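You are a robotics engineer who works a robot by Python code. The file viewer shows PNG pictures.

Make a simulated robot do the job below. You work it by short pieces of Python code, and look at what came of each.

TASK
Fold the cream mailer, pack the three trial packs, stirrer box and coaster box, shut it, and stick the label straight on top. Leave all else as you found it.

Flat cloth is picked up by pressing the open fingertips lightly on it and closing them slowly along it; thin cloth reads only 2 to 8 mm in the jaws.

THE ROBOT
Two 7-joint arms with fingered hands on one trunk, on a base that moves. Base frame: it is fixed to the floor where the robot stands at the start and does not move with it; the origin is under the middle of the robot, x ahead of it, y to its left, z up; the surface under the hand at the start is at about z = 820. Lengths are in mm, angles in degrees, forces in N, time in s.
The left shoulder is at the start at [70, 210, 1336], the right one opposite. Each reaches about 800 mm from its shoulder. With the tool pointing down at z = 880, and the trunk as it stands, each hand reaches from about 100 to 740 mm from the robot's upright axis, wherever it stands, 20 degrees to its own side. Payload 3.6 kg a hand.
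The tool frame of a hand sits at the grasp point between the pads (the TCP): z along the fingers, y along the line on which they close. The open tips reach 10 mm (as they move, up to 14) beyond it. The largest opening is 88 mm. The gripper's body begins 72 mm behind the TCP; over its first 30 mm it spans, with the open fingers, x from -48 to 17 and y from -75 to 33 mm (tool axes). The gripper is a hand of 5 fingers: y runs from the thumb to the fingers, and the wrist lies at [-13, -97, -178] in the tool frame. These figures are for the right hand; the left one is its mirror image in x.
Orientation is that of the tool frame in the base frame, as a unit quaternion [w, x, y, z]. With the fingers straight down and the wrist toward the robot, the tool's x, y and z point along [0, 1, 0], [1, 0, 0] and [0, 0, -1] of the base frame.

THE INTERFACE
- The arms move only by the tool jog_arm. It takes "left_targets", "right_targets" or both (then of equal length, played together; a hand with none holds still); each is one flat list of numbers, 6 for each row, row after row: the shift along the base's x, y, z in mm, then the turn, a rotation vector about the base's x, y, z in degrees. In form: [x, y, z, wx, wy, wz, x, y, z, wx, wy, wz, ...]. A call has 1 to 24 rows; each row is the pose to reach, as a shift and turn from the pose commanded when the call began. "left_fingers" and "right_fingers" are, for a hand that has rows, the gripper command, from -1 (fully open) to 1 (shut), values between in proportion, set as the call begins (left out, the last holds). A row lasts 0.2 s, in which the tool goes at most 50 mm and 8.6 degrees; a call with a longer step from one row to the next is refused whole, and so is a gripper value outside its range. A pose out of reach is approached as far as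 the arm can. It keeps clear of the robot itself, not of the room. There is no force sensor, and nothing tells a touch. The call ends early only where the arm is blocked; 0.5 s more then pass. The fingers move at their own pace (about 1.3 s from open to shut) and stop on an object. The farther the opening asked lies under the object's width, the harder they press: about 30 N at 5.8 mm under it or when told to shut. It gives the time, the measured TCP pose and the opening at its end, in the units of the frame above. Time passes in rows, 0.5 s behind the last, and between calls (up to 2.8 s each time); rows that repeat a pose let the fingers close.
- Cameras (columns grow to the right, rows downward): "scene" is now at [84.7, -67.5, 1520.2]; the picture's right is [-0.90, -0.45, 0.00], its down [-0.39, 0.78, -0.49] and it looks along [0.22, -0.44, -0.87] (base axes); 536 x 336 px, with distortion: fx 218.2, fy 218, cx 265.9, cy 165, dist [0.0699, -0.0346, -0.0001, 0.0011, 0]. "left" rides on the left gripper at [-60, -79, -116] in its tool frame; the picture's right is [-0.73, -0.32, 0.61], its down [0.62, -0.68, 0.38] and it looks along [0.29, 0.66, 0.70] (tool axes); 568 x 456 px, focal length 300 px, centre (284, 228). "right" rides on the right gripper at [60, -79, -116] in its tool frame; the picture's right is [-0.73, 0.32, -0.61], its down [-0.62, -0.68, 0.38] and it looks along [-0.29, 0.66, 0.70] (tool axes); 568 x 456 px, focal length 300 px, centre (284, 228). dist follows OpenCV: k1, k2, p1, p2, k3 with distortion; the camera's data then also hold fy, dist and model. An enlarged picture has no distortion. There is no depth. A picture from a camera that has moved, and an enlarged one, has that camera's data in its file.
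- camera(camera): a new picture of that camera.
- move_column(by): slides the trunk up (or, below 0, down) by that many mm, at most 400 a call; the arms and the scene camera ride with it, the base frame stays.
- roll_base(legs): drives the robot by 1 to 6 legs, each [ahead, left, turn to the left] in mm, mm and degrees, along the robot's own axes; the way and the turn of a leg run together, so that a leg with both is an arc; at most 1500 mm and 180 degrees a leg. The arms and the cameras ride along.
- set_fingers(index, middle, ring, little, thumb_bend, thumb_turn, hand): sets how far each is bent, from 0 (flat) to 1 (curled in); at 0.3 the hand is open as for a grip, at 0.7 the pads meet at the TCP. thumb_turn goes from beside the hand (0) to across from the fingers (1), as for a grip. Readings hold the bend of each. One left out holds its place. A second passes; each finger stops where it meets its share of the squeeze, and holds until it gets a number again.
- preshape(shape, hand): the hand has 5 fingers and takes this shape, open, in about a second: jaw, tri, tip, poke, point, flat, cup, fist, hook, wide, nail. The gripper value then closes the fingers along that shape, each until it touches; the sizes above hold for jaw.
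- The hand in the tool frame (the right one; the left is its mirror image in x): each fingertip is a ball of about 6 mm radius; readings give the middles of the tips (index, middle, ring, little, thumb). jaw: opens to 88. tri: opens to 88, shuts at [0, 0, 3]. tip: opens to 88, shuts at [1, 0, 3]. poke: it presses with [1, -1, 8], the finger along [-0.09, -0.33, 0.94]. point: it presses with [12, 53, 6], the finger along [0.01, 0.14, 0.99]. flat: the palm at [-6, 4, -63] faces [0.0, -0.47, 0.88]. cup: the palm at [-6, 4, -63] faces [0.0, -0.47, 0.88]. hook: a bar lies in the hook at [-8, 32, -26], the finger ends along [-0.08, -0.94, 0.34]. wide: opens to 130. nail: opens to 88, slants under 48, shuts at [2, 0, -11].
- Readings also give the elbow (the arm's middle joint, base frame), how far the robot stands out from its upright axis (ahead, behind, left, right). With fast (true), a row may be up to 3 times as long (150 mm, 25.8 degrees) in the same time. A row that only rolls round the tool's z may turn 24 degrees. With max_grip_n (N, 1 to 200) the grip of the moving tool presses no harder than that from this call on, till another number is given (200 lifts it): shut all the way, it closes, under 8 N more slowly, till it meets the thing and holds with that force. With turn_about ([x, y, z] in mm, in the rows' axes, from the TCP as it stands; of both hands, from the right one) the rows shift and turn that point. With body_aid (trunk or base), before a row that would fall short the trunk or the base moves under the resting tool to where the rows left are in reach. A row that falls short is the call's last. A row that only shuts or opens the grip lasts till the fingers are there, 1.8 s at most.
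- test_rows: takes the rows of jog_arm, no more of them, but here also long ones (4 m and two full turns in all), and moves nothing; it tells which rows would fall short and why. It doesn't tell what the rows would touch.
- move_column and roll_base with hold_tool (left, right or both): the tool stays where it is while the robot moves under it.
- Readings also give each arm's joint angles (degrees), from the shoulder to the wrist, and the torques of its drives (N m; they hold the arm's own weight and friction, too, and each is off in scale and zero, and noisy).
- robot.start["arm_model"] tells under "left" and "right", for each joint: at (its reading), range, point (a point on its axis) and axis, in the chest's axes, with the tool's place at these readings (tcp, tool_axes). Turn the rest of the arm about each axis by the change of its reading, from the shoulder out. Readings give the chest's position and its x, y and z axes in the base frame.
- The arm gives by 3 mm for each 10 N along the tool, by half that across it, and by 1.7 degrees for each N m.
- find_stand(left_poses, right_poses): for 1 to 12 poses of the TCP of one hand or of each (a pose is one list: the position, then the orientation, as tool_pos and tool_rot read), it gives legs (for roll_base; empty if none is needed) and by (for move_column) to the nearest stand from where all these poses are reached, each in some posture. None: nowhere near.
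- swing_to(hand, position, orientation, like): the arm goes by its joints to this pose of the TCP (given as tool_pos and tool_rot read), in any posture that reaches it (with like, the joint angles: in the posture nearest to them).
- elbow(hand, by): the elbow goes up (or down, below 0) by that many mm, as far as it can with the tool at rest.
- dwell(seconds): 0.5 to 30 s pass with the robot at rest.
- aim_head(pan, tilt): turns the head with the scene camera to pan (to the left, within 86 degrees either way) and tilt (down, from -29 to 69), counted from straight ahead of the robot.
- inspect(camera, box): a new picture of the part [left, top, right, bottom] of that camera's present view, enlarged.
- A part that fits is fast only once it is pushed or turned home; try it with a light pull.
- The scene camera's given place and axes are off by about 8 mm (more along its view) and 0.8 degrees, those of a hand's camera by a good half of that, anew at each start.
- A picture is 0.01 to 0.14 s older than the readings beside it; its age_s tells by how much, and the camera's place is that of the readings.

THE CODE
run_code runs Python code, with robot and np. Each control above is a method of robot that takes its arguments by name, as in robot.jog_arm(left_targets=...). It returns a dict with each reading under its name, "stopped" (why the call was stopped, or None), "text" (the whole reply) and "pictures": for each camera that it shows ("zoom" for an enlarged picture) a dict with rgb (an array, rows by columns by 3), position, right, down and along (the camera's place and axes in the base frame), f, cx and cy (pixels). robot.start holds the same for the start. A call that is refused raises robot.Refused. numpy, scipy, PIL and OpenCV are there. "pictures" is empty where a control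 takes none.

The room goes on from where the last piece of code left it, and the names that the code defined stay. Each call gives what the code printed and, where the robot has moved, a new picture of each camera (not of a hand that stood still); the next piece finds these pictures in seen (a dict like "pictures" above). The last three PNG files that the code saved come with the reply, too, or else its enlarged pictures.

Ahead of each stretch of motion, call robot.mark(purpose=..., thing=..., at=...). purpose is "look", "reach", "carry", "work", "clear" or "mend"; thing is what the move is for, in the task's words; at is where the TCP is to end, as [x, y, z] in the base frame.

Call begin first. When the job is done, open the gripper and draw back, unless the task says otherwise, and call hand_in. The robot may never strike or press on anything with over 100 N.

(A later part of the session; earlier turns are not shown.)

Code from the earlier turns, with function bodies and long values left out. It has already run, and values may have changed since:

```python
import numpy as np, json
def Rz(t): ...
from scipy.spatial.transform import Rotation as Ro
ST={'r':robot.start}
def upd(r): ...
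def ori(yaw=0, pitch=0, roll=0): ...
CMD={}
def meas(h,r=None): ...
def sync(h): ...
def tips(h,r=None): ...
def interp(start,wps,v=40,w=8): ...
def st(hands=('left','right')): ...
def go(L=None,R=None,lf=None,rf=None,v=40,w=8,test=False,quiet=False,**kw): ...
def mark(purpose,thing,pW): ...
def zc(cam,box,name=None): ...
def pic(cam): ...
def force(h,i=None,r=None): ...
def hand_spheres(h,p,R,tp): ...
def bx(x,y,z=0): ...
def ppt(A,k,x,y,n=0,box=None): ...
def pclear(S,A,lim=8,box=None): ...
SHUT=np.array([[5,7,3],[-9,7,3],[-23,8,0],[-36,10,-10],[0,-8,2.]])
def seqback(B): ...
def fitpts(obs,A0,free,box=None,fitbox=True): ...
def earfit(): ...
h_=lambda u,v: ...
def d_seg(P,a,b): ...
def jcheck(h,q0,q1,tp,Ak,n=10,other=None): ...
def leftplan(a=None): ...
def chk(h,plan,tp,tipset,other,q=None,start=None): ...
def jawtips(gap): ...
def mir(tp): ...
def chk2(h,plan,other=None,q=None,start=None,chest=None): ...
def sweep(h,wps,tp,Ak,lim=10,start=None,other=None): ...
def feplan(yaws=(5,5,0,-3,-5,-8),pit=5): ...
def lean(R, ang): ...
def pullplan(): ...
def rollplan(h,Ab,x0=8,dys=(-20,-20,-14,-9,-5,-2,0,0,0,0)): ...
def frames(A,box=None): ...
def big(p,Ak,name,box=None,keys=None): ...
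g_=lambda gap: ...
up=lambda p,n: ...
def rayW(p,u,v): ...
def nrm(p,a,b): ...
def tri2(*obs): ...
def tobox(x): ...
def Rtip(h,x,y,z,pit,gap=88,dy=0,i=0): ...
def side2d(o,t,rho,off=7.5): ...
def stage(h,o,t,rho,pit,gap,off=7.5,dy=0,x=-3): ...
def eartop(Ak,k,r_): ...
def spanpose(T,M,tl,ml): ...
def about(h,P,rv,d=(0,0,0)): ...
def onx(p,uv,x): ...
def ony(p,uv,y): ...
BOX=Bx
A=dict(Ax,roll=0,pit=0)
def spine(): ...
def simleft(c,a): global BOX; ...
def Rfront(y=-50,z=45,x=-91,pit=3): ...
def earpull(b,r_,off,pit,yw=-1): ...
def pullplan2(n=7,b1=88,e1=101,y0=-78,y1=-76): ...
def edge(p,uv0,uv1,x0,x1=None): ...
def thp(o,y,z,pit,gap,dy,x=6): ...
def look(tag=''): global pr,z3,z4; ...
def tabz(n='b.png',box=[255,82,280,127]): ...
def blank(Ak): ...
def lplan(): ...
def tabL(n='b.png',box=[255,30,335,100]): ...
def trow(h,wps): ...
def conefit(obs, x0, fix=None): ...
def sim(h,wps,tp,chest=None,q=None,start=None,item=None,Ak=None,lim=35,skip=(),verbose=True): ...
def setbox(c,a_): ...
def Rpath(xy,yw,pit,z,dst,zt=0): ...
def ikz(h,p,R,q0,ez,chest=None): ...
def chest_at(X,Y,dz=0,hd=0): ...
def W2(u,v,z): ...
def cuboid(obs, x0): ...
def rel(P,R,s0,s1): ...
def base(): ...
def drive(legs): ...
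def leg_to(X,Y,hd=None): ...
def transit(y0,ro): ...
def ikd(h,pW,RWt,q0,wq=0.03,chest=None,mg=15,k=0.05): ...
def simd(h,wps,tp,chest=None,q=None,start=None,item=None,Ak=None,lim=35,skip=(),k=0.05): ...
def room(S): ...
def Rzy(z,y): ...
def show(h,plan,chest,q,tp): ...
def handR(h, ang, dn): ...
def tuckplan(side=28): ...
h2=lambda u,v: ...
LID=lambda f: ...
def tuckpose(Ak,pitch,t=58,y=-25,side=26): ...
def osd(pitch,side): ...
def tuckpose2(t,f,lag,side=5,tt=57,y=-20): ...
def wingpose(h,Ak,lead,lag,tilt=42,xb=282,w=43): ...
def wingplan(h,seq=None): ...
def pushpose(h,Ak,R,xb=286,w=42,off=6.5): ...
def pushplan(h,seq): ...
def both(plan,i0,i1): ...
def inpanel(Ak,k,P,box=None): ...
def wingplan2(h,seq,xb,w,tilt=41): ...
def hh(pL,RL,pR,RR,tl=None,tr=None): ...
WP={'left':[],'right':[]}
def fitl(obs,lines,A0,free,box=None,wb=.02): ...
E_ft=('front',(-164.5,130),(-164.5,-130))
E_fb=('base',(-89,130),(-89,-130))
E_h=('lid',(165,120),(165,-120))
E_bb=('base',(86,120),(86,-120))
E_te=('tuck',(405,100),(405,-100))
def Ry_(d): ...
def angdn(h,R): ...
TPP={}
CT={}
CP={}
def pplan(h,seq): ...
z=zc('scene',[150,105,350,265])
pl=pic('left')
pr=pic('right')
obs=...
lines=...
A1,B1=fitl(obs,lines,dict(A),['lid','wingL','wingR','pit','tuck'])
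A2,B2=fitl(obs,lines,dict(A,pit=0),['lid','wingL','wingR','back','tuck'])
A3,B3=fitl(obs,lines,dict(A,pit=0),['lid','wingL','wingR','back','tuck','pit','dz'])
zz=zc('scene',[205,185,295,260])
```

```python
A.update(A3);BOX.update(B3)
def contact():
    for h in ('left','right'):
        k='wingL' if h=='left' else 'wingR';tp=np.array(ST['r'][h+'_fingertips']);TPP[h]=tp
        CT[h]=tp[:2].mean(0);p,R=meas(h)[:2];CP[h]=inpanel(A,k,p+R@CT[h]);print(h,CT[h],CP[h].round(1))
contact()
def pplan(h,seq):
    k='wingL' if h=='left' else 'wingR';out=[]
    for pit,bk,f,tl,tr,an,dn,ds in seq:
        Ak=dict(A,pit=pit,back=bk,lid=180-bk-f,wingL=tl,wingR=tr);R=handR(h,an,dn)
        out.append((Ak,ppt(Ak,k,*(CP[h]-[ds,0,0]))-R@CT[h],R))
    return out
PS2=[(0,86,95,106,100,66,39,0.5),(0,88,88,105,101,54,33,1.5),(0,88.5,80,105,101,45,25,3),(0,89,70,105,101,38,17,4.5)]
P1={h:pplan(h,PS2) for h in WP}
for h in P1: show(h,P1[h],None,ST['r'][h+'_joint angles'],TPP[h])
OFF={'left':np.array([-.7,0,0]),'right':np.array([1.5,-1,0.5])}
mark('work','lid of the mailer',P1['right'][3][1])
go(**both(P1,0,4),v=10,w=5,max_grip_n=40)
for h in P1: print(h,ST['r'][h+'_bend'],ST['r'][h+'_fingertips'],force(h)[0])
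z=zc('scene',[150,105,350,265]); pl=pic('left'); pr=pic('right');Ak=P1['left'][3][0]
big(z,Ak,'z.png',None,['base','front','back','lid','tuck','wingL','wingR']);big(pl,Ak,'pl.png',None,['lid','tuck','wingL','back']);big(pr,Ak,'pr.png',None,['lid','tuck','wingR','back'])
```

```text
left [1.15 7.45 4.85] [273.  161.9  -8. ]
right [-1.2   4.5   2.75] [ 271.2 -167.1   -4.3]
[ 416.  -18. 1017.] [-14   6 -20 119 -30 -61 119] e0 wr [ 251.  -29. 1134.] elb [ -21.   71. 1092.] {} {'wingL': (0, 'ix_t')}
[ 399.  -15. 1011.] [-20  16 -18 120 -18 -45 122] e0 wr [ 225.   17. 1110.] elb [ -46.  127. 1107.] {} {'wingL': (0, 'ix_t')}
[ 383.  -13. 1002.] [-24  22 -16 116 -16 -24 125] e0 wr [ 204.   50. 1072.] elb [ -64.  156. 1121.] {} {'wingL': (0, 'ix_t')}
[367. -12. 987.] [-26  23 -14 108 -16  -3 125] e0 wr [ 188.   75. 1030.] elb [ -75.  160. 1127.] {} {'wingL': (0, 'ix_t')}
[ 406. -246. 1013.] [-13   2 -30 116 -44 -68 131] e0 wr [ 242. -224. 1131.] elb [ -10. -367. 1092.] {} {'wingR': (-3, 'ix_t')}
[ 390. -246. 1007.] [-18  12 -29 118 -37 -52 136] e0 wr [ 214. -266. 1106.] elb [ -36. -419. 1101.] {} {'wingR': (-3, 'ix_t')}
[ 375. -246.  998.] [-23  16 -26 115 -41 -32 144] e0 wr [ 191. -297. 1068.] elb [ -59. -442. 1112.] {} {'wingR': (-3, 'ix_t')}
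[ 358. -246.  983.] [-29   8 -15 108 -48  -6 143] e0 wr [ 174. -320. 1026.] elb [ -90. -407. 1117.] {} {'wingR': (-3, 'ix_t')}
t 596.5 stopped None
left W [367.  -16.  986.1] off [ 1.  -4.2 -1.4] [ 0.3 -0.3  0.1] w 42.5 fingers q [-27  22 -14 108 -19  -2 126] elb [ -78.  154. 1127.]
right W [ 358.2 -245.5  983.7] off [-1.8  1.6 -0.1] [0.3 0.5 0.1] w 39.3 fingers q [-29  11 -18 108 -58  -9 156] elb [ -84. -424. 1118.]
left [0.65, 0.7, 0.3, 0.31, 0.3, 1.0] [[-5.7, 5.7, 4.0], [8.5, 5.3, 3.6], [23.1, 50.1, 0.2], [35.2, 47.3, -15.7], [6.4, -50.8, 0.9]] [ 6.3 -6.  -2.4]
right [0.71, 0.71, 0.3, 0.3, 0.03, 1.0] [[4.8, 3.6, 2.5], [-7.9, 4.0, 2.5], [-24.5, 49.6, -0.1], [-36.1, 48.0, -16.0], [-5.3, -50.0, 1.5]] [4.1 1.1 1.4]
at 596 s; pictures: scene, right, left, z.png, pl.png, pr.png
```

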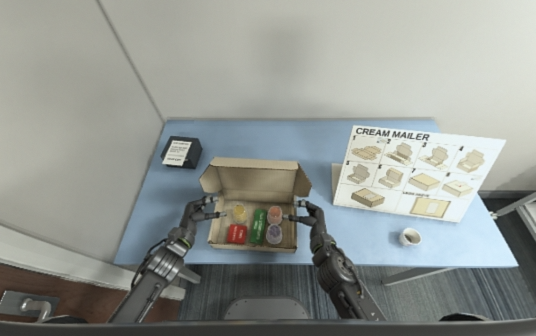

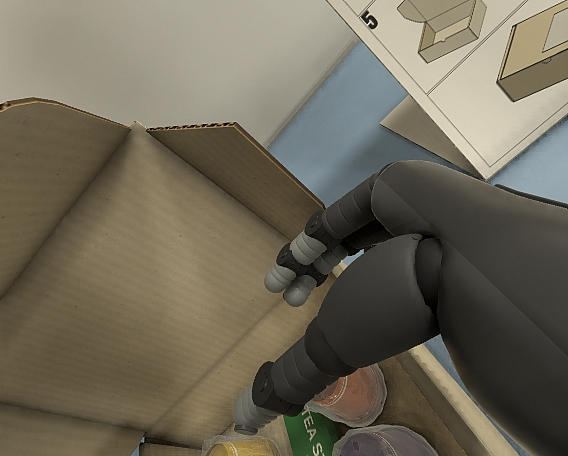

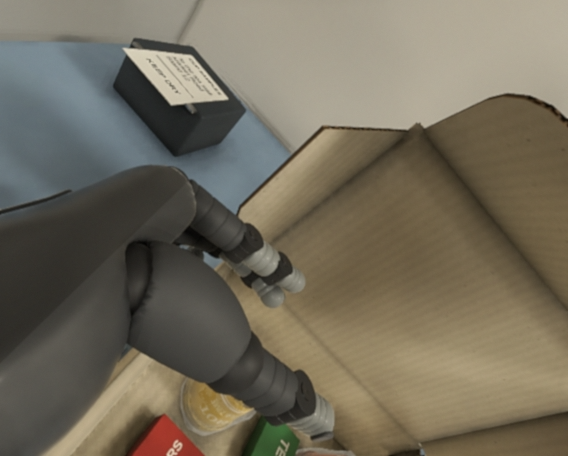

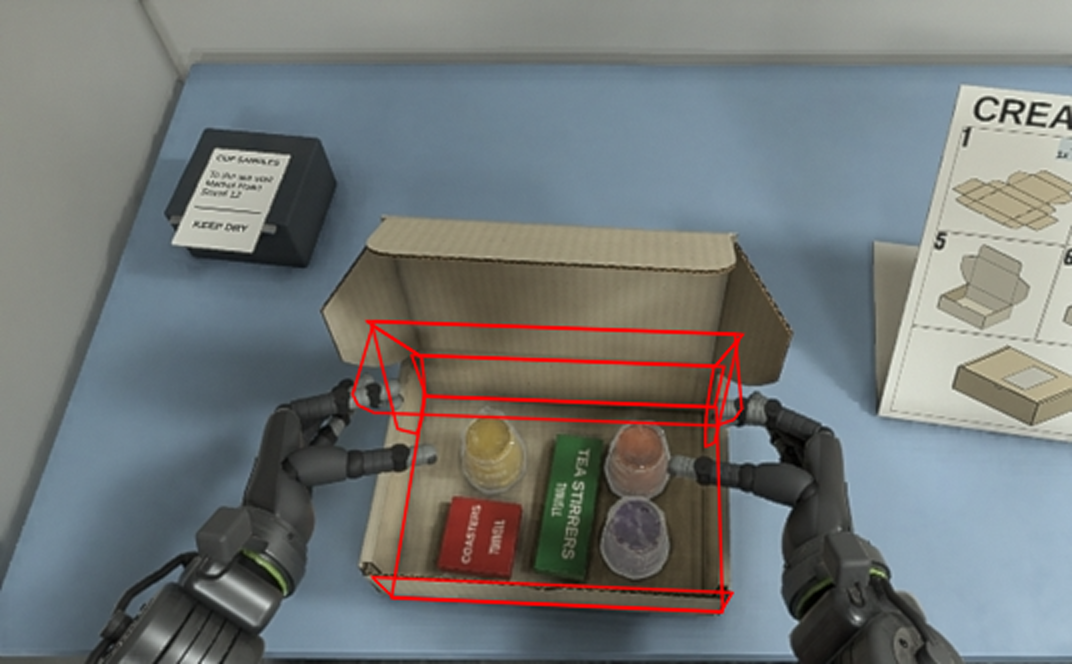

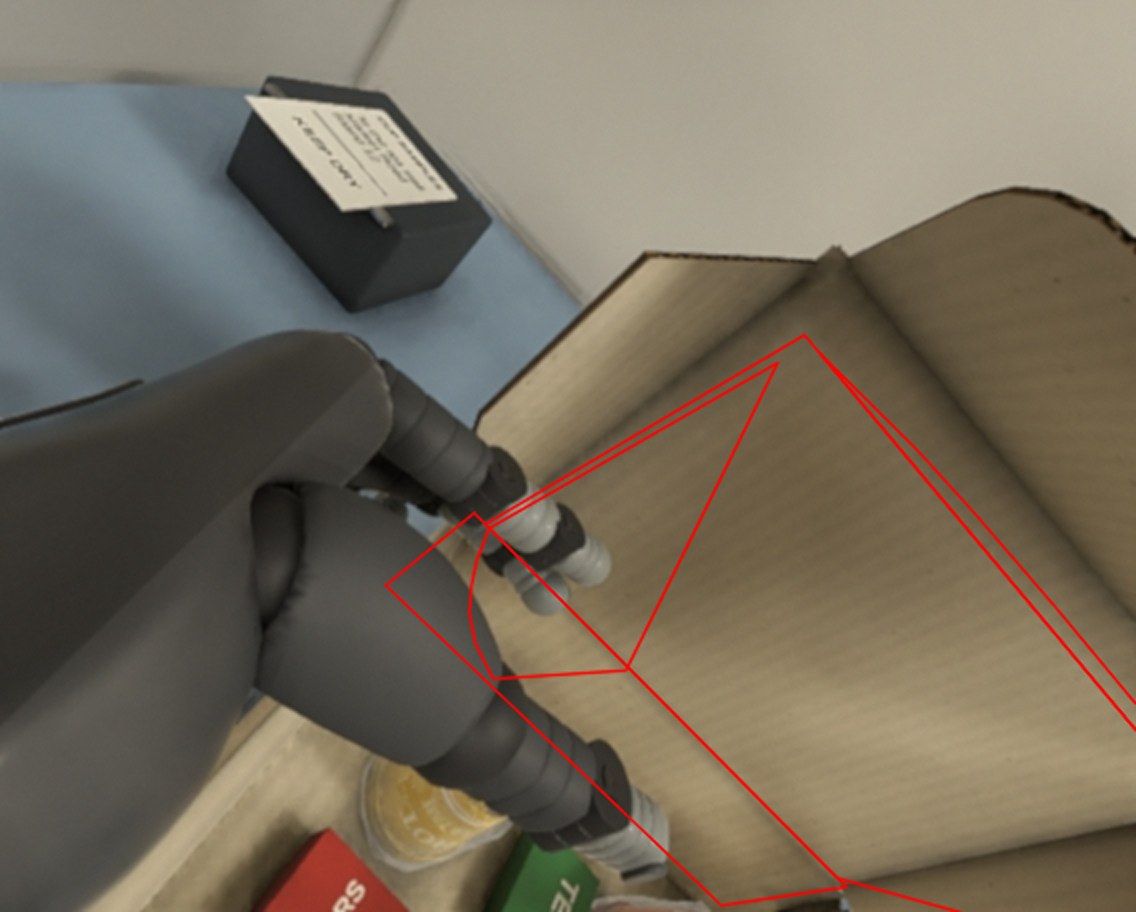

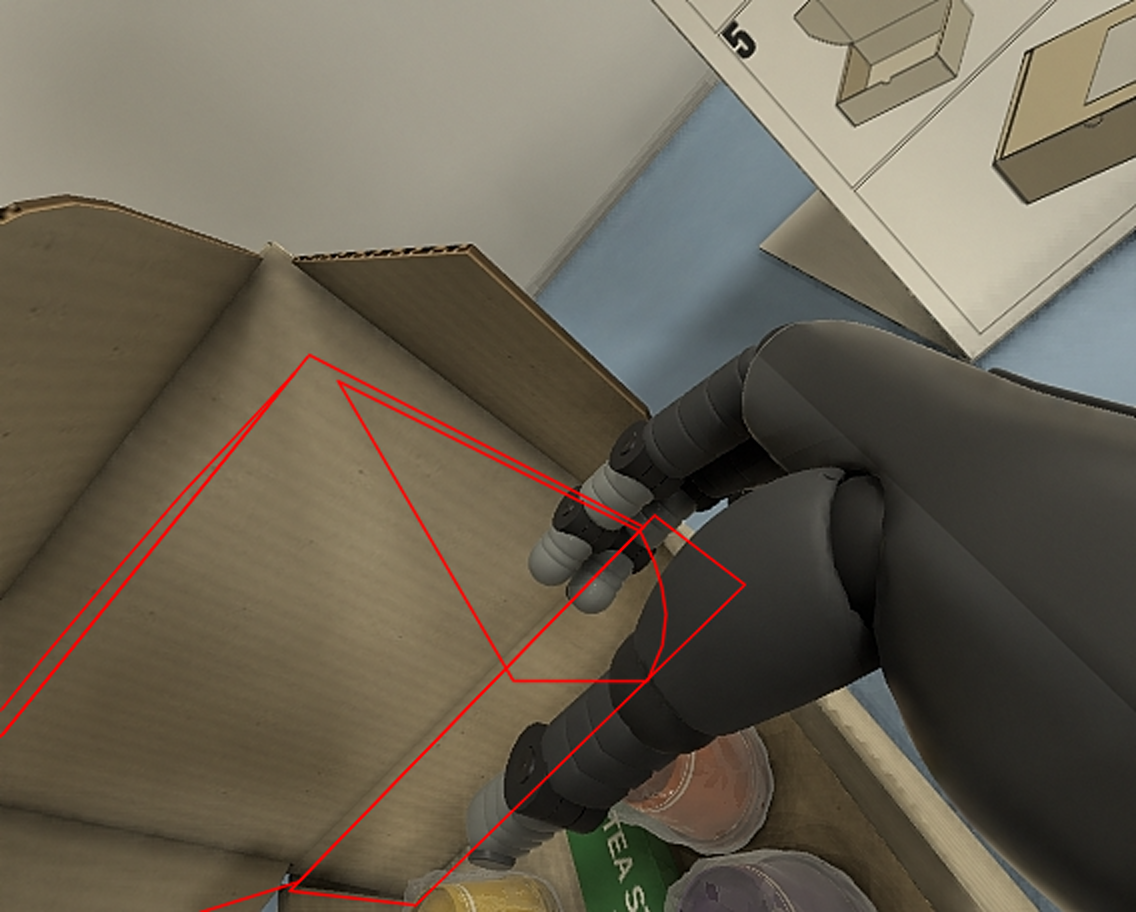

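```python
up(z,'z.png')
obs=[(z,'lid',(333,122),h2(384,217)),(z,'lid',(333,-122),h2(735,235)),(z,'front',(-164.5,130),h2(362,567)),(z,'wingL',(302,191),h2(321,313)),(z,'wingL',(240,191),h2(342,362)),(z,'wingR',(302,-191),h2(792,333)),(z,'wingR',(240,-191),h2(779,381)),
(pl,'lid',(333,122),h2(837,247)),(pl,'wingL',(302,191),h2(646,255)),(pl,'wingL',(240,191),h2(478,415)),
(pr,'lid',(333,-122),h2(271,243)),(pr,'wingR',(302,-191),h2(470,248)),(pr,'wingR',(240,-191),h2(648,415)),(pr,'lid',(165,121.5),h2(290,868))]
lines=[(z,*E_ft,h2(420,573)),(z,*E_ft,h2(680,587)),(z,*E_fb,h2(420,596)),(z,*E_fb,h2(680,611)),(z,*E_te,h2(450,257)),(z,*E_te,h2(690,270)),(pr,*E_h,h2(440,722)),(pl,*E_h,h2(680,720))]
A1,B1=fitl(obs,lines,dict(A,pit=0,lid=0,wingL=52,wingR=52,back=88),['lid','wingL','wingR','back','tuck'])
A2,B2=fitl(obs,lines,dict(A,pit=0,lid=0,wingL=52,wingR=52,back=88),['lid','wingL','wingR','back','tuck','dz','front'])
big(z,A1,'z.png',B1,['base','front','back','lid','tuck','wingL','wingR']);big(pl,A1,'pl.png',B1,['lid','tuck','wingL','back']);big(pr,A1,'pr.png',B1,['lid','tuck','wingR','back'])
```

```text
fit {'lid': -2.4, 'wingL': 60.2, 'wingR': 53.3, 'back': 88.2, 'tuck': 56.8} [ 358.1 -126.3] -3.2 res [1.4 1.2 2.7 1.8 1.1 1.  0.7 2.6 1.2 2.5 4.5 2.4 0.7 3.5] [-0.8  1.  -1.2  0.2  0.2 -0.2  1.9 -1.9]
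fit {'lid': -1.9, 'wingL': 60.1, 'wingR': 53.7, 'back': 87.9, 'tuck': 56.5, 'dz': 3.1, 'front': 87.6} [ 357.2 -126.5] -3.2 res [1.5 1.2 2.7 1.5 0.9 1.2 0.3 3.2 1.6 2.7 3.5 1.9 1.1 2.3] [-1.   0.7 -0.6  0.7  0.2 -0.2  1.2 -2.6]
at 596 s; pictures: z.png, pl.png, pr.png
```

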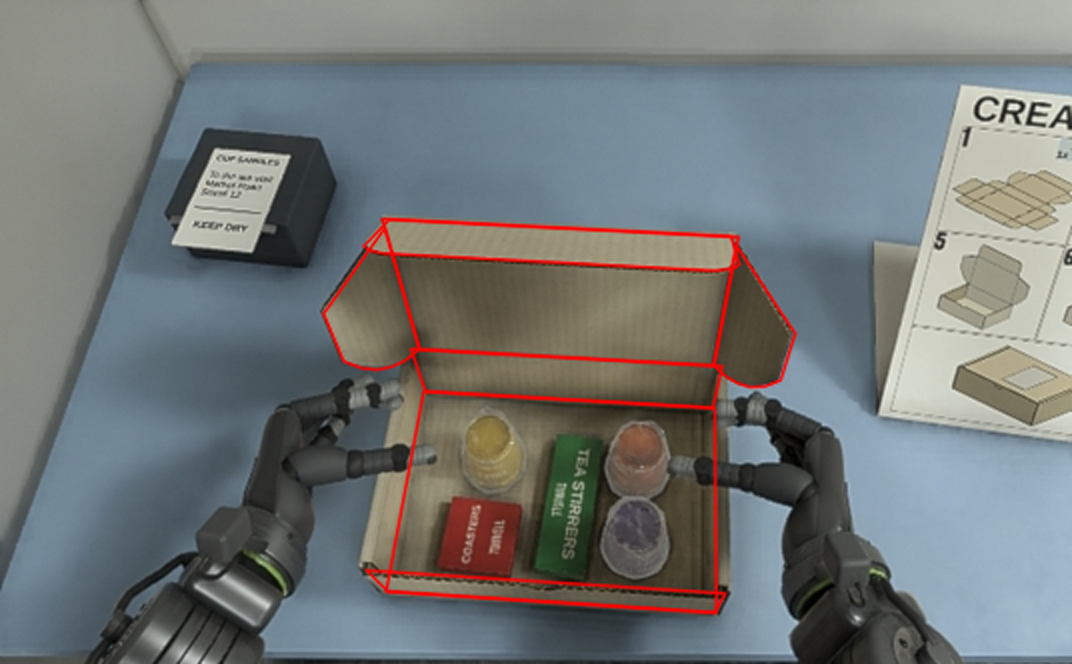

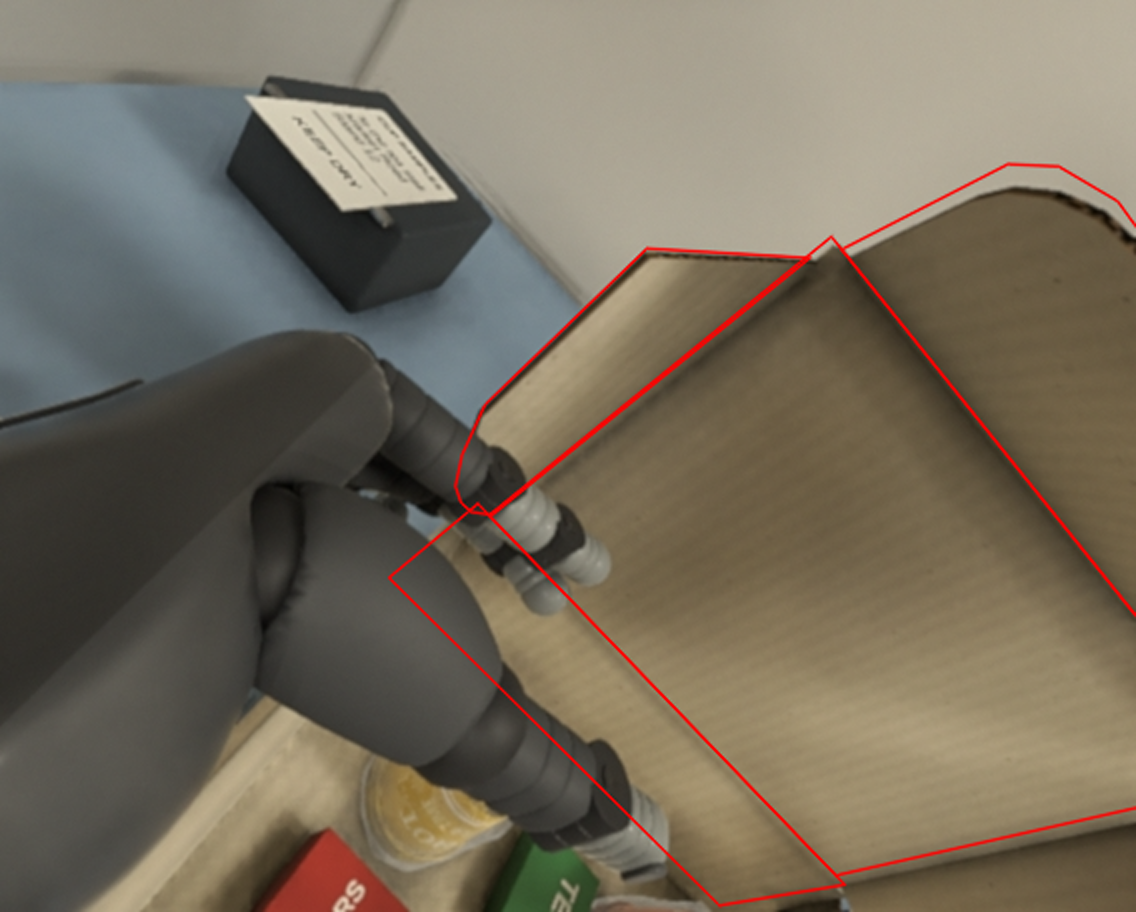

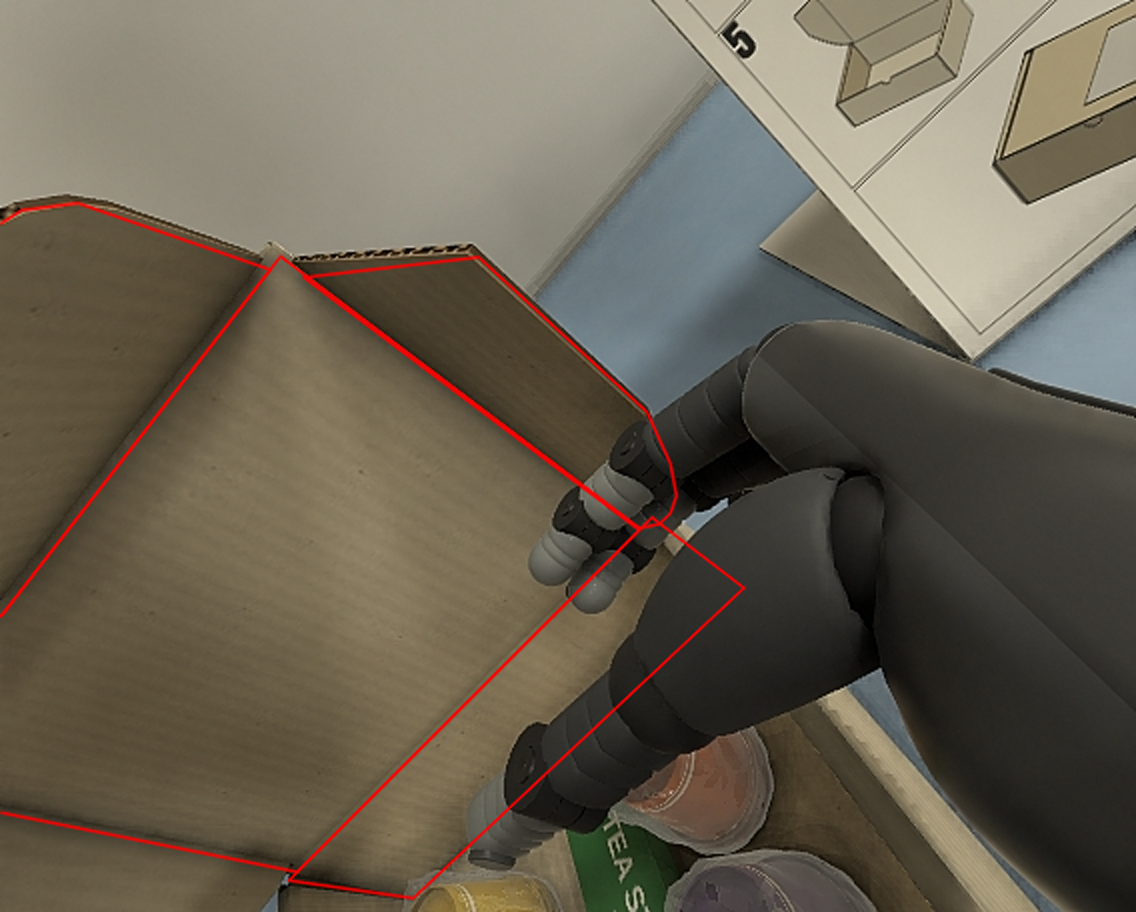

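```python
A.update(A1);BOX.update(B1)
def AK(f,tl,tr,**k): return dict(A,lid=180-k.get('back',A['back'])-f,wingL=tl,wingR=tr,**k)
F1=180-A['back']-A['lid'];print(F1)
SQ=[(F1,60,53.5,0,0,48,50,24),(F1-1,75,72,-1,8,48,48,24),(F1-3,89,89,-2,15,49,46,23),(88,99,100,-3,19,50,44,22),(79,99,101,-3,19,52,41,19),(70,99,101,-3,19,54,38,16),(58,98,100,-3,19,56,35,14),(47,95,97,-3,18,58,33,14)]
GR=46;tpR=jawtips(GR);CTR=tpR[:2].mean(0)
def mk(SQ,ds=None,xb=280,w=43):
    P={'left':[],'right':[]}
    for i,(f,tl,tr,ld,lg,ti,an,dn) in enumerate(SQ):
        Ak=AK(f,tl,tr);d=0 if ds is None else ds[i]
        P['left'].append((Ak,)+wingpose('left',Ak,ld,lg,ti,xb-d,w))
        R=handR('right',an,dn);P['right'].append((Ak,ppt(Ak,'wingR',280,-(123+41),-7)-R@CTR,R))
    return P
P2=mk(SQ)
tpL=np.array(SHUT,float)*[-1,1,1]
print('L');show('left',P2['left'],None,ST['r']['left_joint angles'],tpL)
print('R');show('right',P2['right'],None,ST['r']['right_joint angles'],tpR)
for i in range(len(SQ)): print(hh(*P2['left'][i][1:],*P2['right'][i][1:],tpL,tpR),end=' ')
for Ak,p,R in P2['right'][::7]: print('   ',np.array([inpanel(Ak,'wingR',p+R@t) for t in tpR]).round(0).tolist())
```

```text
94.27232179892168
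L
[ 425.   15. 1020.] [ -9  13 -19 121 -21 -69  95] e0 wr [ 274.    4. 1155.] elb [   9.  112. 1095.] {} {'wingL': (0, 'ix_t')}
[ 418.    4. 1020.] [-11   1 -15 121 -28 -71  95] e0 wr [ 273.  -18. 1161.] elb [  -2.   49. 1089.] {} {'wingL': (0, 'ix_t')}
[ 411.   -6. 1018.] [-13  -9 -12 120 -35 -70  97] e0 wr [ 272.  -38. 1162.] elb [ -12.   -6. 1096.] {} {'wingL': (0, 'ix_t')}
[ 405.  -13. 1016.] [-15 -11 -14 120 -40 -69 107] e0 wr [ 264.  -54. 1156.] elb [ -21.  -16. 1099.] {} {'wingL': (-1, 'ix_t')}
[ 387.  -13. 1007.] [-22  -8 -15 120 -44 -58 116] e0 wr [ 230.  -51. 1129.] elb [ -57.   -2. 1105.] {} {'wingL': (-1, 'ix_t')}
[372. -12. 995.] [-28  -7 -15 118 -51 -46 127] e0 wr [ 201.  -49. 1098.] elb [ -87.    3. 1114.] {} {'wingL': (-1, 'ix_t')}
[354. -10. 976.] [-32  -5 -14 111 -72 -32 154] e0 wr [ 167.  -44. 1047.] elb [-110.   15. 1123.] {} {'wingL': (-1, 'ix_t')}
[341.  -7. 955.] [-34  -5 -11 106 -90 -26 172] e16 wr [ 151.  -34. 1017.] elb [-116.   15. 1126.] {} {'wingL': (-1, 'ix_t')}
R
[ 401. -261. 1028.] [-21  12 -24 118 -40 -39 139] e0 wr [ 213. -290. 1097.] elb [ -47. -425. 1105.] {} {'wingR': (-5, 'li_t')}
[ 391. -250. 1028.] [-22  13 -25 119 -40 -38 139] e0 wr [ 203. -286. 1097.] elb [ -53. -426. 1107.] {} {'wingR': (0, 'mi_t')}
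[ 382. -238. 1027.] [-23  12 -26 118 -42 -35 140] e0 wr [ 195. -282. 1092.] elb [ -60. -424. 1109.] {} {'wingR': (0, 'ix_t')}
[ 375. -230. 1024.] [-24  12 -26 118 -44 -32 141] e0 wr [ 188. -280. 1085.] elb [ -67. -423. 1111.] {} {'wingR': (0, 'ix_t')}
[ 356. -229. 1015.] [-29  10 -23 116 -50 -21 145] e0 wr [ 169. -290. 1065.] elb [ -90. -415. 1119.] {} {'wingR': (-1, 'ix_t')}
[ 339. -230. 1003.] [-34   4 -16 112 -55  -7 145] e0 wr [ 153. -300. 1042.] elb [-113. -388. 1127.] {} {'wingR': (-1, 'ix_t')}
[ 320. -231.  983.] [-37  -2 -10 108 -55   7 141] e0 wr [ 136. -311. 1015.] elb [-126. -360. 1134.] {} {'wingR': (-1, 'ix_t')}
[ 307. -233.  963.] [-37  -3  -7 103 -54  14 138] e0 wr [ 126. -320.  994.] elb [-128. -354. 1135.] {} {'wingR': (-1, 'ix_t')}
(202, 'cam', 'cam') (179, 'wrist', 'cam') (153, 'wrist', 'cam') (135, 'wrist', 'cam') (144, 'wrist', 'cam') (154, 'wrist', 'th_p') (158, 'wrist', 'th_p') (167, 'wrist', 'th_p')     [[287.0, -162.0, -8.0], [273.0, -166.0, -6.0], [261.0, -172.0, -4.0], [252.0, -188.0, -2.0], [295.0, -166.0, 50.0]]
    [[284.0, -158.0, -6.0], [276.0, -170.0, -8.0], [269.0, -182.0, -12.0], [268.0, -195.0, -25.0], [323.0, -193.0, 21.0]]
at 596 s; pictures: none, as the robot has not moved
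```

```python
print(base())
for dz,t0 in ((-50,40),(-80,34),(-100,30)):
    SQ=[(F1,60,53.5,0,0,t0,50,20),(F1-1,75,72,-1,8,t0,48,20),(F1-3,89,89,-2,15,t0+1,46,20),(88,99,100,-3,20,t0+3,44,20),(79,99,101,-3,21,t0+(58-t0)*.3,41,19),(70,99,101,-3,22,t0+(58-t0)*.55,38,16),(58,98,100,-3,22,t0+(58-t0)*.8,35,14),(47,95,97,-3,22,58,33,14)]
    P2=mk(SQ);ch=chest_at(-35.5,-164.5,dz,0.8);print('dz',dz)
    show('left',P2['left'],ch,ST['r']['left_joint angles'],tpL)
    if dz==-80: show('right',P2['right'],ch,ST['r']['right_joint angles'],tpR)
```

```text
(-35.654654384650115, -164.58795709501698, 0.7999999999999972)
dz -50
[ 425.   15. 1020.] [-10  16 -18 128 -19 -68  98] e0 wr [ 259.   12. 1137.] elb [   4.  124. 1048.] {} {'wingL': (0, 'ix_t')}
[ 417.    5. 1020.] [-12   4 -16 129 -27 -70  98] e0 wr [ 256.  -13. 1141.] elb [  -8.   62. 1040.] {} {'wingL': (0, 'ix_t')}
[ 411.   -6. 1018.] [-15  -7 -15 128 -36 -69 100] e0 wr [ 253.  -36. 1141.] elb [ -21.    3. 1045.] {} {'wingL': (0, 'ix_t')}
[ 405.  -13. 1016.] [-17 -10 -16 127 -41 -68 107] e0 wr [ 247.  -51. 1138.] elb [ -30.  -13. 1050.] {} {'wingL': (-2, 'th_p')}
[ 387.  -12. 1006.] [-24  -7 -17 128 -43 -57 115] e0 wr [ 216.  -45. 1110.] elb [ -68.    2. 1057.] {} {'wingL': (-2, 'th_p')}
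[372. -12. 995.] [-30  -5 -16 127 -46 -47 122] e0 wr [ 192.  -39. 1085.] elb [ -96.   11. 1067.] {} {'wingL': (-2, 'th_p')}
[354. -10. 976.] [-36  -8 -12 122 -58 -29 136] e0 wr [ 163.  -33. 1042.] elb [-1.240e+02 -1.000e+00  1.084e+03] {} {'wingL': (-2, 'th_p')}
[341.  -7. 955.] [-37  -4 -11 114 -90 -21 172] e0 wr [143. -23. 996.] elb [-132.   21. 1085.] {} {'wingL': (-1, 'th_p')}
dz -80
[ 424.   15. 1020.] [-11  18 -17 132 -19 -66 103] e0 wr [ 249.   18. 1122.] elb [1.000e+00 1.350e+02 1.021e+03] {} {'wingL': (0, 'mi_t')}
[ 417.    5. 1019.] [-13   7 -17 133 -27 -69 103] e0 wr [ 245.   -9. 1125.] elb [ -11.   79. 1012.] {} {'wingL': (0, 'ix_t')}
[ 411.   -6. 1018.] [-15  -3 -18 132 -37 -68 105] e0 wr [ 241.  -35. 1124.] elb [ -24.   24. 1013.] {} {'wingL': (0, 'ix_t')}
[ 404.  -13. 1015.] [-18  -8 -19 131 -43 -66 110] e0 wr [ 235.  -52. 1120.] elb [ -35.   -2. 1019.] {} {'wingL': (-2, 'th_p')}
[ 387.  -12. 1006.] [-24  -5 -19 132 -45 -57 117] e0 wr [ 209.  -46. 1097.] elb [ -69.   12. 1026.] {} {'wingL': (-3, 'th_p')}
[371. -12. 995.] [-29  -3 -18 131 -47 -49 123] e0 wr [ 188.  -40. 1077.] elb [ -95.   21. 1035.] {} {'wingL': (-3, 'th_p')}
[354. -10. 975.] [-36  -4 -16 127 -57 -35 136] e0 wr [ 162.  -34. 1038.] elb [-125.   20. 1051.] {} {'wingL': (-2, 'th_p')}
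[341.  -7. 955.] [-39  -5 -12 120 -78 -21 158] e0 wr [143. -23. 996.] elb [-140.   17. 1060.] {} {'wingL': (-1, 'th_p')}
[ 400. -261. 1027.] [-20  14 -25 131 -36 -47 132] e0 wr [ 208. -290. 1083.] elb [ -41. -433. 1025.] {} {'wingR': (-3, 'li_t')}
[ 390. -250. 1027.] [-21  14 -27 132 -37 -46 132] e0 wr [ 198. -286. 1082.] elb [ -48. -434. 1027.] {} {'wingR': (0, 'mi_t')}
[ 382. -238. 1026.] [-22  14 -28 132 -37 -45 132] e0 wr [ 191. -281. 1081.] elb [ -52. -434. 1028.] {} {'wingR': (0, 'ix_t')}
[ 374. -230. 1024.] [-23  15 -29 132 -37 -44 132] e0 wr [ 185. -280. 1078.] elb [ -57. -438. 1031.] {} {'wingR': (0, 'ix_t')}
[ 356. -229. 1015.] [-27  17 -28 132 -38 -37 135] e0 wr [ 169. -290. 1065.] elb [ -75. -450. 1040.] {} {'wingR': (-1, 'ix_t')}
[ 339. -230. 1003.] [-32  17 -25 130 -43 -27 139] e0 wr [ 153. -300. 1042.] elb [ -98. -450. 1051.] {} {'wingR': (-1, 'ix_t')}
[ 320. -231.  983.] [-37  14 -21 126 -47 -14 141] e0 wr [ 136. -311. 1015.] elb [-124. -437. 1061.] {} {'wingR': (-1, 'ix_t')}
[ 307. -233.  963.] [-40  12 -18 122 -49  -6 142] e0 wr [ 126. -320.  994.] elb [-136. -428. 1067.] {} {'wingR': (-1, 'ix_t')}
dz -100
[ 424.   15. 1020.] [-11  18 -17 135 -19 -65 104] e0 wr [ 244.   21. 1111.] elb [  -2.  138. 1002.] {} {'wingL': (0, 'mi_t')}
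[ 417.    5. 1019.] [-13   9 -18 135 -28 -68 106] e0 wr [ 238.   -7. 1113.] elb [-12.  87. 993.] {} {'wingL': (0, 'ix_t')}
[ 411.   -6. 1018.] [-15  -1 -19 134 -38 -68 108] e0 wr [ 234.  -34. 1112.] elb [-24.  36. 993.] {} {'wingL': (0, 'ix_t')}
[ 404.  -13. 1015.] [-17  -5 -21 133 -45 -66 114] e0 wr [ 228.  -52. 1108.] elb [-35.  12. 997.] {} {'wingL': (-1, 'th_p')}
[ 387.  -12. 1006.] [-23  -2 -21 134 -46 -59 120] e0 wr [ 205.  -46. 1088.] elb [ -67.   25. 1004.] {} {'wingL': (-2, 'th_p')}
[371. -12. 995.] [-28   0 -20 134 -48 -53 125] e0 wr [ 186.  -40. 1071.] elb [ -91.   35. 1012.] {} {'wingL': (-3, 'th_p')}
[354. -10. 975.] [-35   1 -19 130 -56 -40 137] e0 wr [ 161.  -34. 1035.] elb [-122.   41. 1027.] {} {'wingL': (-2, 'th_p')}
[341.  -7. 955.] [-38   1 -16 125 -72 -29 154] e0 wr [143. -23. 996.] elb [-138.   46. 1037.] {} {'wingL': (-1, 'th_p')}
at 596 s; pictures: none, as the robot has not moved
```

```python
def corner(f,t,tt=45,d=35,y=-15,yaw=0):
    Ak=dict(AK(f,90,90),tuck=t)
    Pf=ppt(Ak,'lid',333-d,y,-7.5);Pt=ppt(Ak,'tuck',333+tt,y,-7.5);u=Pf-Pt;g=np.linalg.norm(u);u/=g
    x=Rz(np.radians(BOX['a']))@[0,1,0];R=np.c_[x,u,np.cross(x,u)]
    return Ak,(Pf+Pt)/2-R@[0,0,3],R,g-12
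ch=chest_at(-35.5,-164.5,-80,0.8);q=[-40,12,-18,122,-49,-6,142]
for f,t in ((47,57),(40,60),(34,80),(30,105),(20,105)):
    Ak,p,R,g=corner(f,t);print(f,t,'gap %.0f'%g,'dn %.0f'%np.degrees(np.arcsin(-R[2,2])),end=' ');q=show('right',[(Ak,p,R)],ch,q,jawtips(g))
q=[-39,-5,-12,120,-78,-21,158]
for yaw in (-90,-70):
    R=ori(BOX['a']+yaw,90);print(R.round(2).tolist())
    q=show('left',[(AK(47,90,90),bx(103,20,50),R)],ch,q,tpL)
q=show('left',[(A,np.array([570,192,897.]),ori(-6,62))],ch,q,tpL)
```

```text
47 57 gap 66 dn 75 [ 325. -139. 1016.] [-20 -23 -35 129 -40 -81  14] e55 wr [ 217. -165. 1169.] elb [ -40. -237. 1050.] {} {'lid': (1, 'mi_t'), 'tuck': (2, 'th_t')}
40 60 gap 65 dn 84 [ 312. -139.  999.] [-22 -23 -37 128 -44 -81  16] e23 wr [ 209. -155. 1166.] elb [ -47. -236. 1052.] {} {'lid': (1, 'mi_t'), 'tuck': (2, 'th_t')}
34 80 gap 59 dn 79 [ 305. -138.  977.] [-24 -14 -43 126 -52 -71  29] e0 wr [ 175. -144. 1133.] elb [ -67. -279. 1041.] {} {'lid': (1, 'ix_t'), 'tuck': (2, 'th_t')}
30 105 gap 49 dn 60 [ 307. -138.  961.] [-25  -2 -48 119 -71 -56  56] e0 wr [ 134. -142. 1066.] elb [ -78. -340. 1032.] {} {'lid': (1, 'ix_t'), 'tuck': (2, 'th_t')}
20 105 gap 49 dn 50 [ 299. -138.  935.] [-23   4 -53 110 -88 -56  78] e0 wr [ 110. -140. 1010.] elb [ -67. -372. 1026.] {} {'front': (9, 'th_d'), 'lid': (1, 'ix_t'), 'tuck': (2, 'th_t')}
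[[1.0, -0.0, -0.06], [-0.06, -0.0, -1.0], [0.0, 1.0, -0.0]]
[ 462. -112.  872.] [  59   21 -139   60 -111  -81  172] e126 wr [362.  65. 882.] elb [ 268.  146. 1147.] {'table': -41} {'base': (0, 'cuff'), 'back': (-6, 'palm'), 'lid': (-4, 'ix_p'), 'beL': (1, 'cuff'), 'outL': (1, 'cuff'), 'inL': (4, 'palm')}
[[0.96, 0.0, 0.29], [0.29, -0.0, -0.96], [0.0, 1.0, -0.0]]
[ 462. -112.  872.] [  50   22 -126   56 -110  -81  172] e88 wr [340.  50. 856.] elb [ 240.  147. 1113.] {'table': -41} {'base': (-21, 'cuff'), 'back': (-19, 'cuff'), 'lid': (-9, 'mi_p'), 'beL': (-18, 'cuff'), 'outL': (-21, 'cuff'), 'inL': (-23, 'cuff')}
[570. 192. 897.] [ 40  42 -91  52 -90 -59 172] e6 wr [368. 219. 899.] elb [ 184.  237. 1126.] {'table': 28, 'wall': 21, 'disp': 10, 'label': -2} {}
at 596 s; pictures: none, as the robot has not moved
```

```python
GR=48;tpR=jawtips(GR);CTR=tpR[:2].mean(0)
def thumbon(f,t,tt,dn,y=-55,side=0):
    Ak=dict(AK(f,90,90),tuck=t);R=osd(90-dn,side)
    return Ak,ppt(Ak,'tuck',333+tt,y,-7)-R@tpR[4],R
for side in (0,10):
  q=[-40,12,-18,122,-49,-6,142]
  for f,t,tt,dn in ((47,60,10,45),(35,66,12,50),(32,85,30,55),(30,105,45,58),(20,105,45,50)):
    Ak,p,R=thumbon(f,t,tt,dn,side=side);print(f,t,inpanel(Ak,'lid',p+R@tpR[0]).round(),end=' ');q=show('right',[(Ak,p,R)],ch,q,tpR)
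q=[-39,-5,-12,120,-78,-21,158]
for yaw,pit in ((-90,0),(-75,0),(-90,15)):
    R=ori(BOX['a']+yaw,pit)
    q=show('left',[(AK(47,90,90),bx(103,-20,50),R)],ch,[10,20,-20,90,-20,-20,120],tpL)
for q in ([30,10,0,60,0,-10,90],[30,20,-20,60,20,10,60],[30,20,-20,60,-20,10,0]):
    show('left',[(A,np.array([570,192,897.]),ori(-6,62))],ch,q,tpL)
```

```text
47 60 [345. -50. -56.] [ 340. -180. 1051.] [-31  -5 -41 131 -77 -40  50] e0 wr [ 145. -182. 1108.] elb [-102. -326. 1045.] {} {'lid': (5, 'th_t'), 'tuck': (0, 'th_t')}
35 66 [328. -50. -50.] [ 316. -179. 1018.] [-35  -4 -41 129 -78 -41  53] e0 wr [ 127. -181. 1092.] elb [-121. -332. 1054.] {} {'lid': (7, 'th_t'), 'tuck': (0, 'th_t')}
32 85 [318. -50. -26.] [ 303. -178.  989.] [-36  -4 -40 128 -75 -42  52] e0 wr [ 121. -181. 1079.] elb [-128. -333. 1058.] {} {'tuck': (0, 'th_t')}
30 105 [299. -50.  -8.] [ 306. -178.  960.] [-35  -4 -38 124 -72 -42  52] e0 wr [ 129. -181. 1060.] elb [-121. -333. 1054.] {} {'lid': (1, 'ix_t'), 'tuck': (0, 'th_t')}
20 105 [297. -50.  -7.] [ 299. -178.  934.] [-32   3 -42 115 -91 -44  79] e0 wr [ 110. -180. 1009.] elb [-108. -372. 1044.] {} {'front': (9, 'th_d'), 'lid': (0, 'ix_t'), 'tuck': (0, 'th_t')}
47 60 [346. -50. -56.] [ 340. -181. 1051.] [-25   7 -42 134 -64 -43  56] e0 wr [ 147. -213. 1105.] elb [ -72. -392. 1029.] {} {'lid': (5, 'th_t'), 'tuck': (0, 'th_t')}
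35 66 [328. -50. -51.] [ 316. -179. 1018.] [-29   8 -42 133 -66 -43  59] e0 wr [ 128. -212. 1088.] elb [ -94. -396. 1038.] {} {'lid': (7, 'th_t'), 'tuck': (0, 'th_t')}
32 85 [319. -50. -27.] [ 303. -179.  989.] [-30   8 -42 131 -63 -44  59] e0 wr [ 122. -212. 1075.] elb [-101. -398. 1042.] {} {'tuck': (0, 'th_t')}
30 105 [299. -50.  -8.] [ 306. -179.  960.] [-29   8 -41 127 -61 -44  60] e0 wr [ 130. -212. 1056.] elb [ -95. -399. 1039.] {} {'lid': (0, 'mi_t'), 'tuck': (0, 'th_t')}
20 105 [298. -50.  -7.] [ 299. -178.  934.] [-28  13 -44 118 -83 -42  85] e0 wr [ 111. -211. 1005.] elb [ -89. -422. 1039.] {} {'front': (9, 'th_d'), 'lid': (-1, 'mi_t'), 'tuck': (0, 'th_t')}
[ 460. -152.  872.] [ 56  20 -85  67 -83  49 118] e0 wr [ 478.  -56. 1050.] elb [ 278.  131. 1154.] {'table': 43} {'back': (-1, 'ix_p'), 'lid': (-1, 'ix_p')}
[ 460. -152.  872.] [  51   23  -80   75 -100   44  141] e0 wr [ 452.  -55. 1050.] elb [ 260.  148. 1137.] {'table': 43} {'back': (-5, 'th_p'), 'lid': (-6, 'cam')}
[ 460. -152.  872.] [ 49  22 -74  62 -68  51  97] e0 wr [ 480.  -13. 1019.] elb [ 255.  140. 1127.] {'table': 41} {'back': (-1, 'ix_p'), 'lid': (-9, 'cam'), 'wingL': (8, 'cam')}
[570. 192. 897.] [ 14  17   4  48 -20  40  33] e0 wr [370. 226. 895.] elb [ 129.  144. 1040.] {'table': 28, 'wall': 50, 'disp': 10, 'label': -2} {}
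[570. 192. 897.] [ 15  25 -12  48   6  39  22] e0 wr [370. 226. 895.] elb [ 128.  172. 1051.] {'table': 28, 'wall': 50, 'disp': 10, 'label': -2, 'handle': 54} {}
[570. 192. 897.] [15 23 -8 48 -1 39 25] e0 wr [370. 226. 895.] elb [ 128.  165. 1048.] {'table': 28, 'wall': 50, 'disp': 10, 'label': -2} {}
at 596 s; pictures: none, as the robot has not moved
```

```python
t0=34
SQ=[(F1,60,53.5,0,0,t0,48,20),(F1-1,75,72,-1,8,t0,47,20),(F1-3,89,89,-2,15,t0+1,46,20),(88,99,100,-3,19,t0+3,44,20),(79,99,101,-3,20,41,41,19),(70,99,101,-3,20,47,38,16),(58,98,100,-3,21,53,35,14),(47,95,97,-3,21,58,33,14)]
P2=mk(SQ);tpLo=jawtips(44)*[-1,1,1]
pL,RL=P2['left'][0][1:];pR,RR=P2['right'][0][1:]
nR=-frames(A)['wingR'][0][:,2];wR=-frames(A)['wingR'][0][:,1]
def mid(R0,R1,t): return Ro.from_rotvec(Ro.from_matrix(R1@R0.T).as_rotvec()*t).as_matrix()@R0
WL=[(np.array([362,8,1012.]),mid(CMD['left'][1],RL,.5)),(pL-RL[:,2]*50,RL),(pL-RL[:,2]*22,RL)]
WR=[(np.array([345,-262,1002.]),mid(CMD['right'][1],RR,.5)),(pR+wR*42+nR*14,RR),(pR+wR*12+nR*12,RR)]
def sweep(h,wps,tp0,tp1,Ak=None,lim=12):
    P=interp(CMD[h],wps,8,4);o=[]
    for i,(p,R) in enumerate(P):
        a=min(1,i/max(1,len(P)*.3));o.append((i,pclear(hand_spheres(h,p,R,np.array(tp0)*(1-a)+np.array(tp1)*a),Ak or A,lim)))
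    print(h,[w[0].round() for w in wps],[x for x in o if x[1]])
sweep('left',WL,ST['r']['left_fingertips'],tpLo);sweep('right',WR,ST['r']['right_fingertips'],tpR)
```

```text
left [array([ 362.,    8., 1012.]), array([ 392.,   38., 1050.]), array([ 410.,   25., 1033.])] [(0, {'wingL': (5, 'ri_t')}), (1, {'wingL': (8, 'ri_t')}), (2, {'wingL': (12, 'ri_t')}), (5, {'wingL': (11, 'ix_t')}), (6, {'wingL': (9, 'ix_t')}), (7, {'wingL': (9, 'ix_t')}), (8, {'wingL': (10, 'ix_t')})]
right [array([ 345., -262., 1002.]), array([ 372., -295., 1029.]), array([ 396., -277., 1027.])] [(0, {'wingR': (5, 'ri_t')}), (1, {'wingR': (11, 'ri_t')}), (5, {'wingR': (9, 'ix_t')}), (6, {'wingR': (7, 'ix_t')}), (7, {'wingR': (7, 'ix_t')}), (8, {'wingR': (10, 'ix_t')}), (12, {'wingR': (12, 'ri_t')}), (13, {'wingR': (10, 'ri_t')}), (14, {'wingR': (10, 'ri_t')})]
at 596 s; pictures: none, as the robot has not moved
```

```python
mark('mend','lid wings of the mailer',pL)
r=upd(robot.move_column(by=-80,hold_tool='both'));st();print(r['chest position'])
sync('left');sync('right')
WL[0]=(np.array([357,8,1012.]),WL[0][1]);WL[1]=(pL-RL[:,2]*54,RL);WR[0]=(np.array([340,-262,1002.]),WR[0][1]);WR[1]=(pR+wR*46+nR*15,RR)
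go(L=WL,R=WR,lf=g_(44),rf=g_(GR),v=16,w=7)
z=zc('scene',[150,105,350,265]); pl=pic('left'); pr=pic('right')
big(z,A,'z.png',None,['base','front','back','lid','tuck','wingL','wingR']);big(pl,A,'pl.png',None,['lid','tuck','wingL','back']);big(pr,A,'pr.png',None,['lid','tuck','wingR','back'])
for h in P2: print(h,ST['r'][h+'_fingertips'])
```

```text
t 598.5 stopped None
left W [367.2 -15.2 988.4] off [ 1.2 -3.4  0.9] [ 0.3 -0.3  0.1] w 43.8 fingers q [-28  31 -15 125 -16 -17 130] elb [ -76.  198. 1067.]
right W [ 358.4 -245.6  983.6] off [-1.5  1.5 -0.2] [0.3 0.5 0.1] w 39.8 fingers q [-26  24 -27 126 -42 -28 147] elb [ -65. -489. 1050.]
[-88.2, -142.7, 1315.6]
t 600.9 stopped None
left W [ 410.    24.9 1032.1] off [-0.2 -0.1 -1. ] [-0.3 -0.  -0. ] w 43.7 jaw q [-10  29 -21 137 -17 -70 112] elb [   6.  185. 1041.]
right W [ 396.8 -277.7 1028.2] off [ 1.  -0.5  1. ] [ 0.  -0.1 -0.2] w 47.5 jaw q [-19  23 -27 133 -35 -49 139] elb [ -32. -477. 1036.]
left [[-4.8, 28.8, 3.7], [9.4, 28.5, 3.6], [23.2, 29.2, 0.1], [36.8, 30.2, -10.3], [0.2, -29.4, 1.8]]
right [[5.1, 29.8, 3.6], [-9.4, 29.9, 2.2], [-23.1, 30.2, 1.3], [-35.7, 32.6, -10.6], [1.0, -29.6, 1.2]]
at 601 s; pictures: scene, right, left, z.png, pl.png, pr.png
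```

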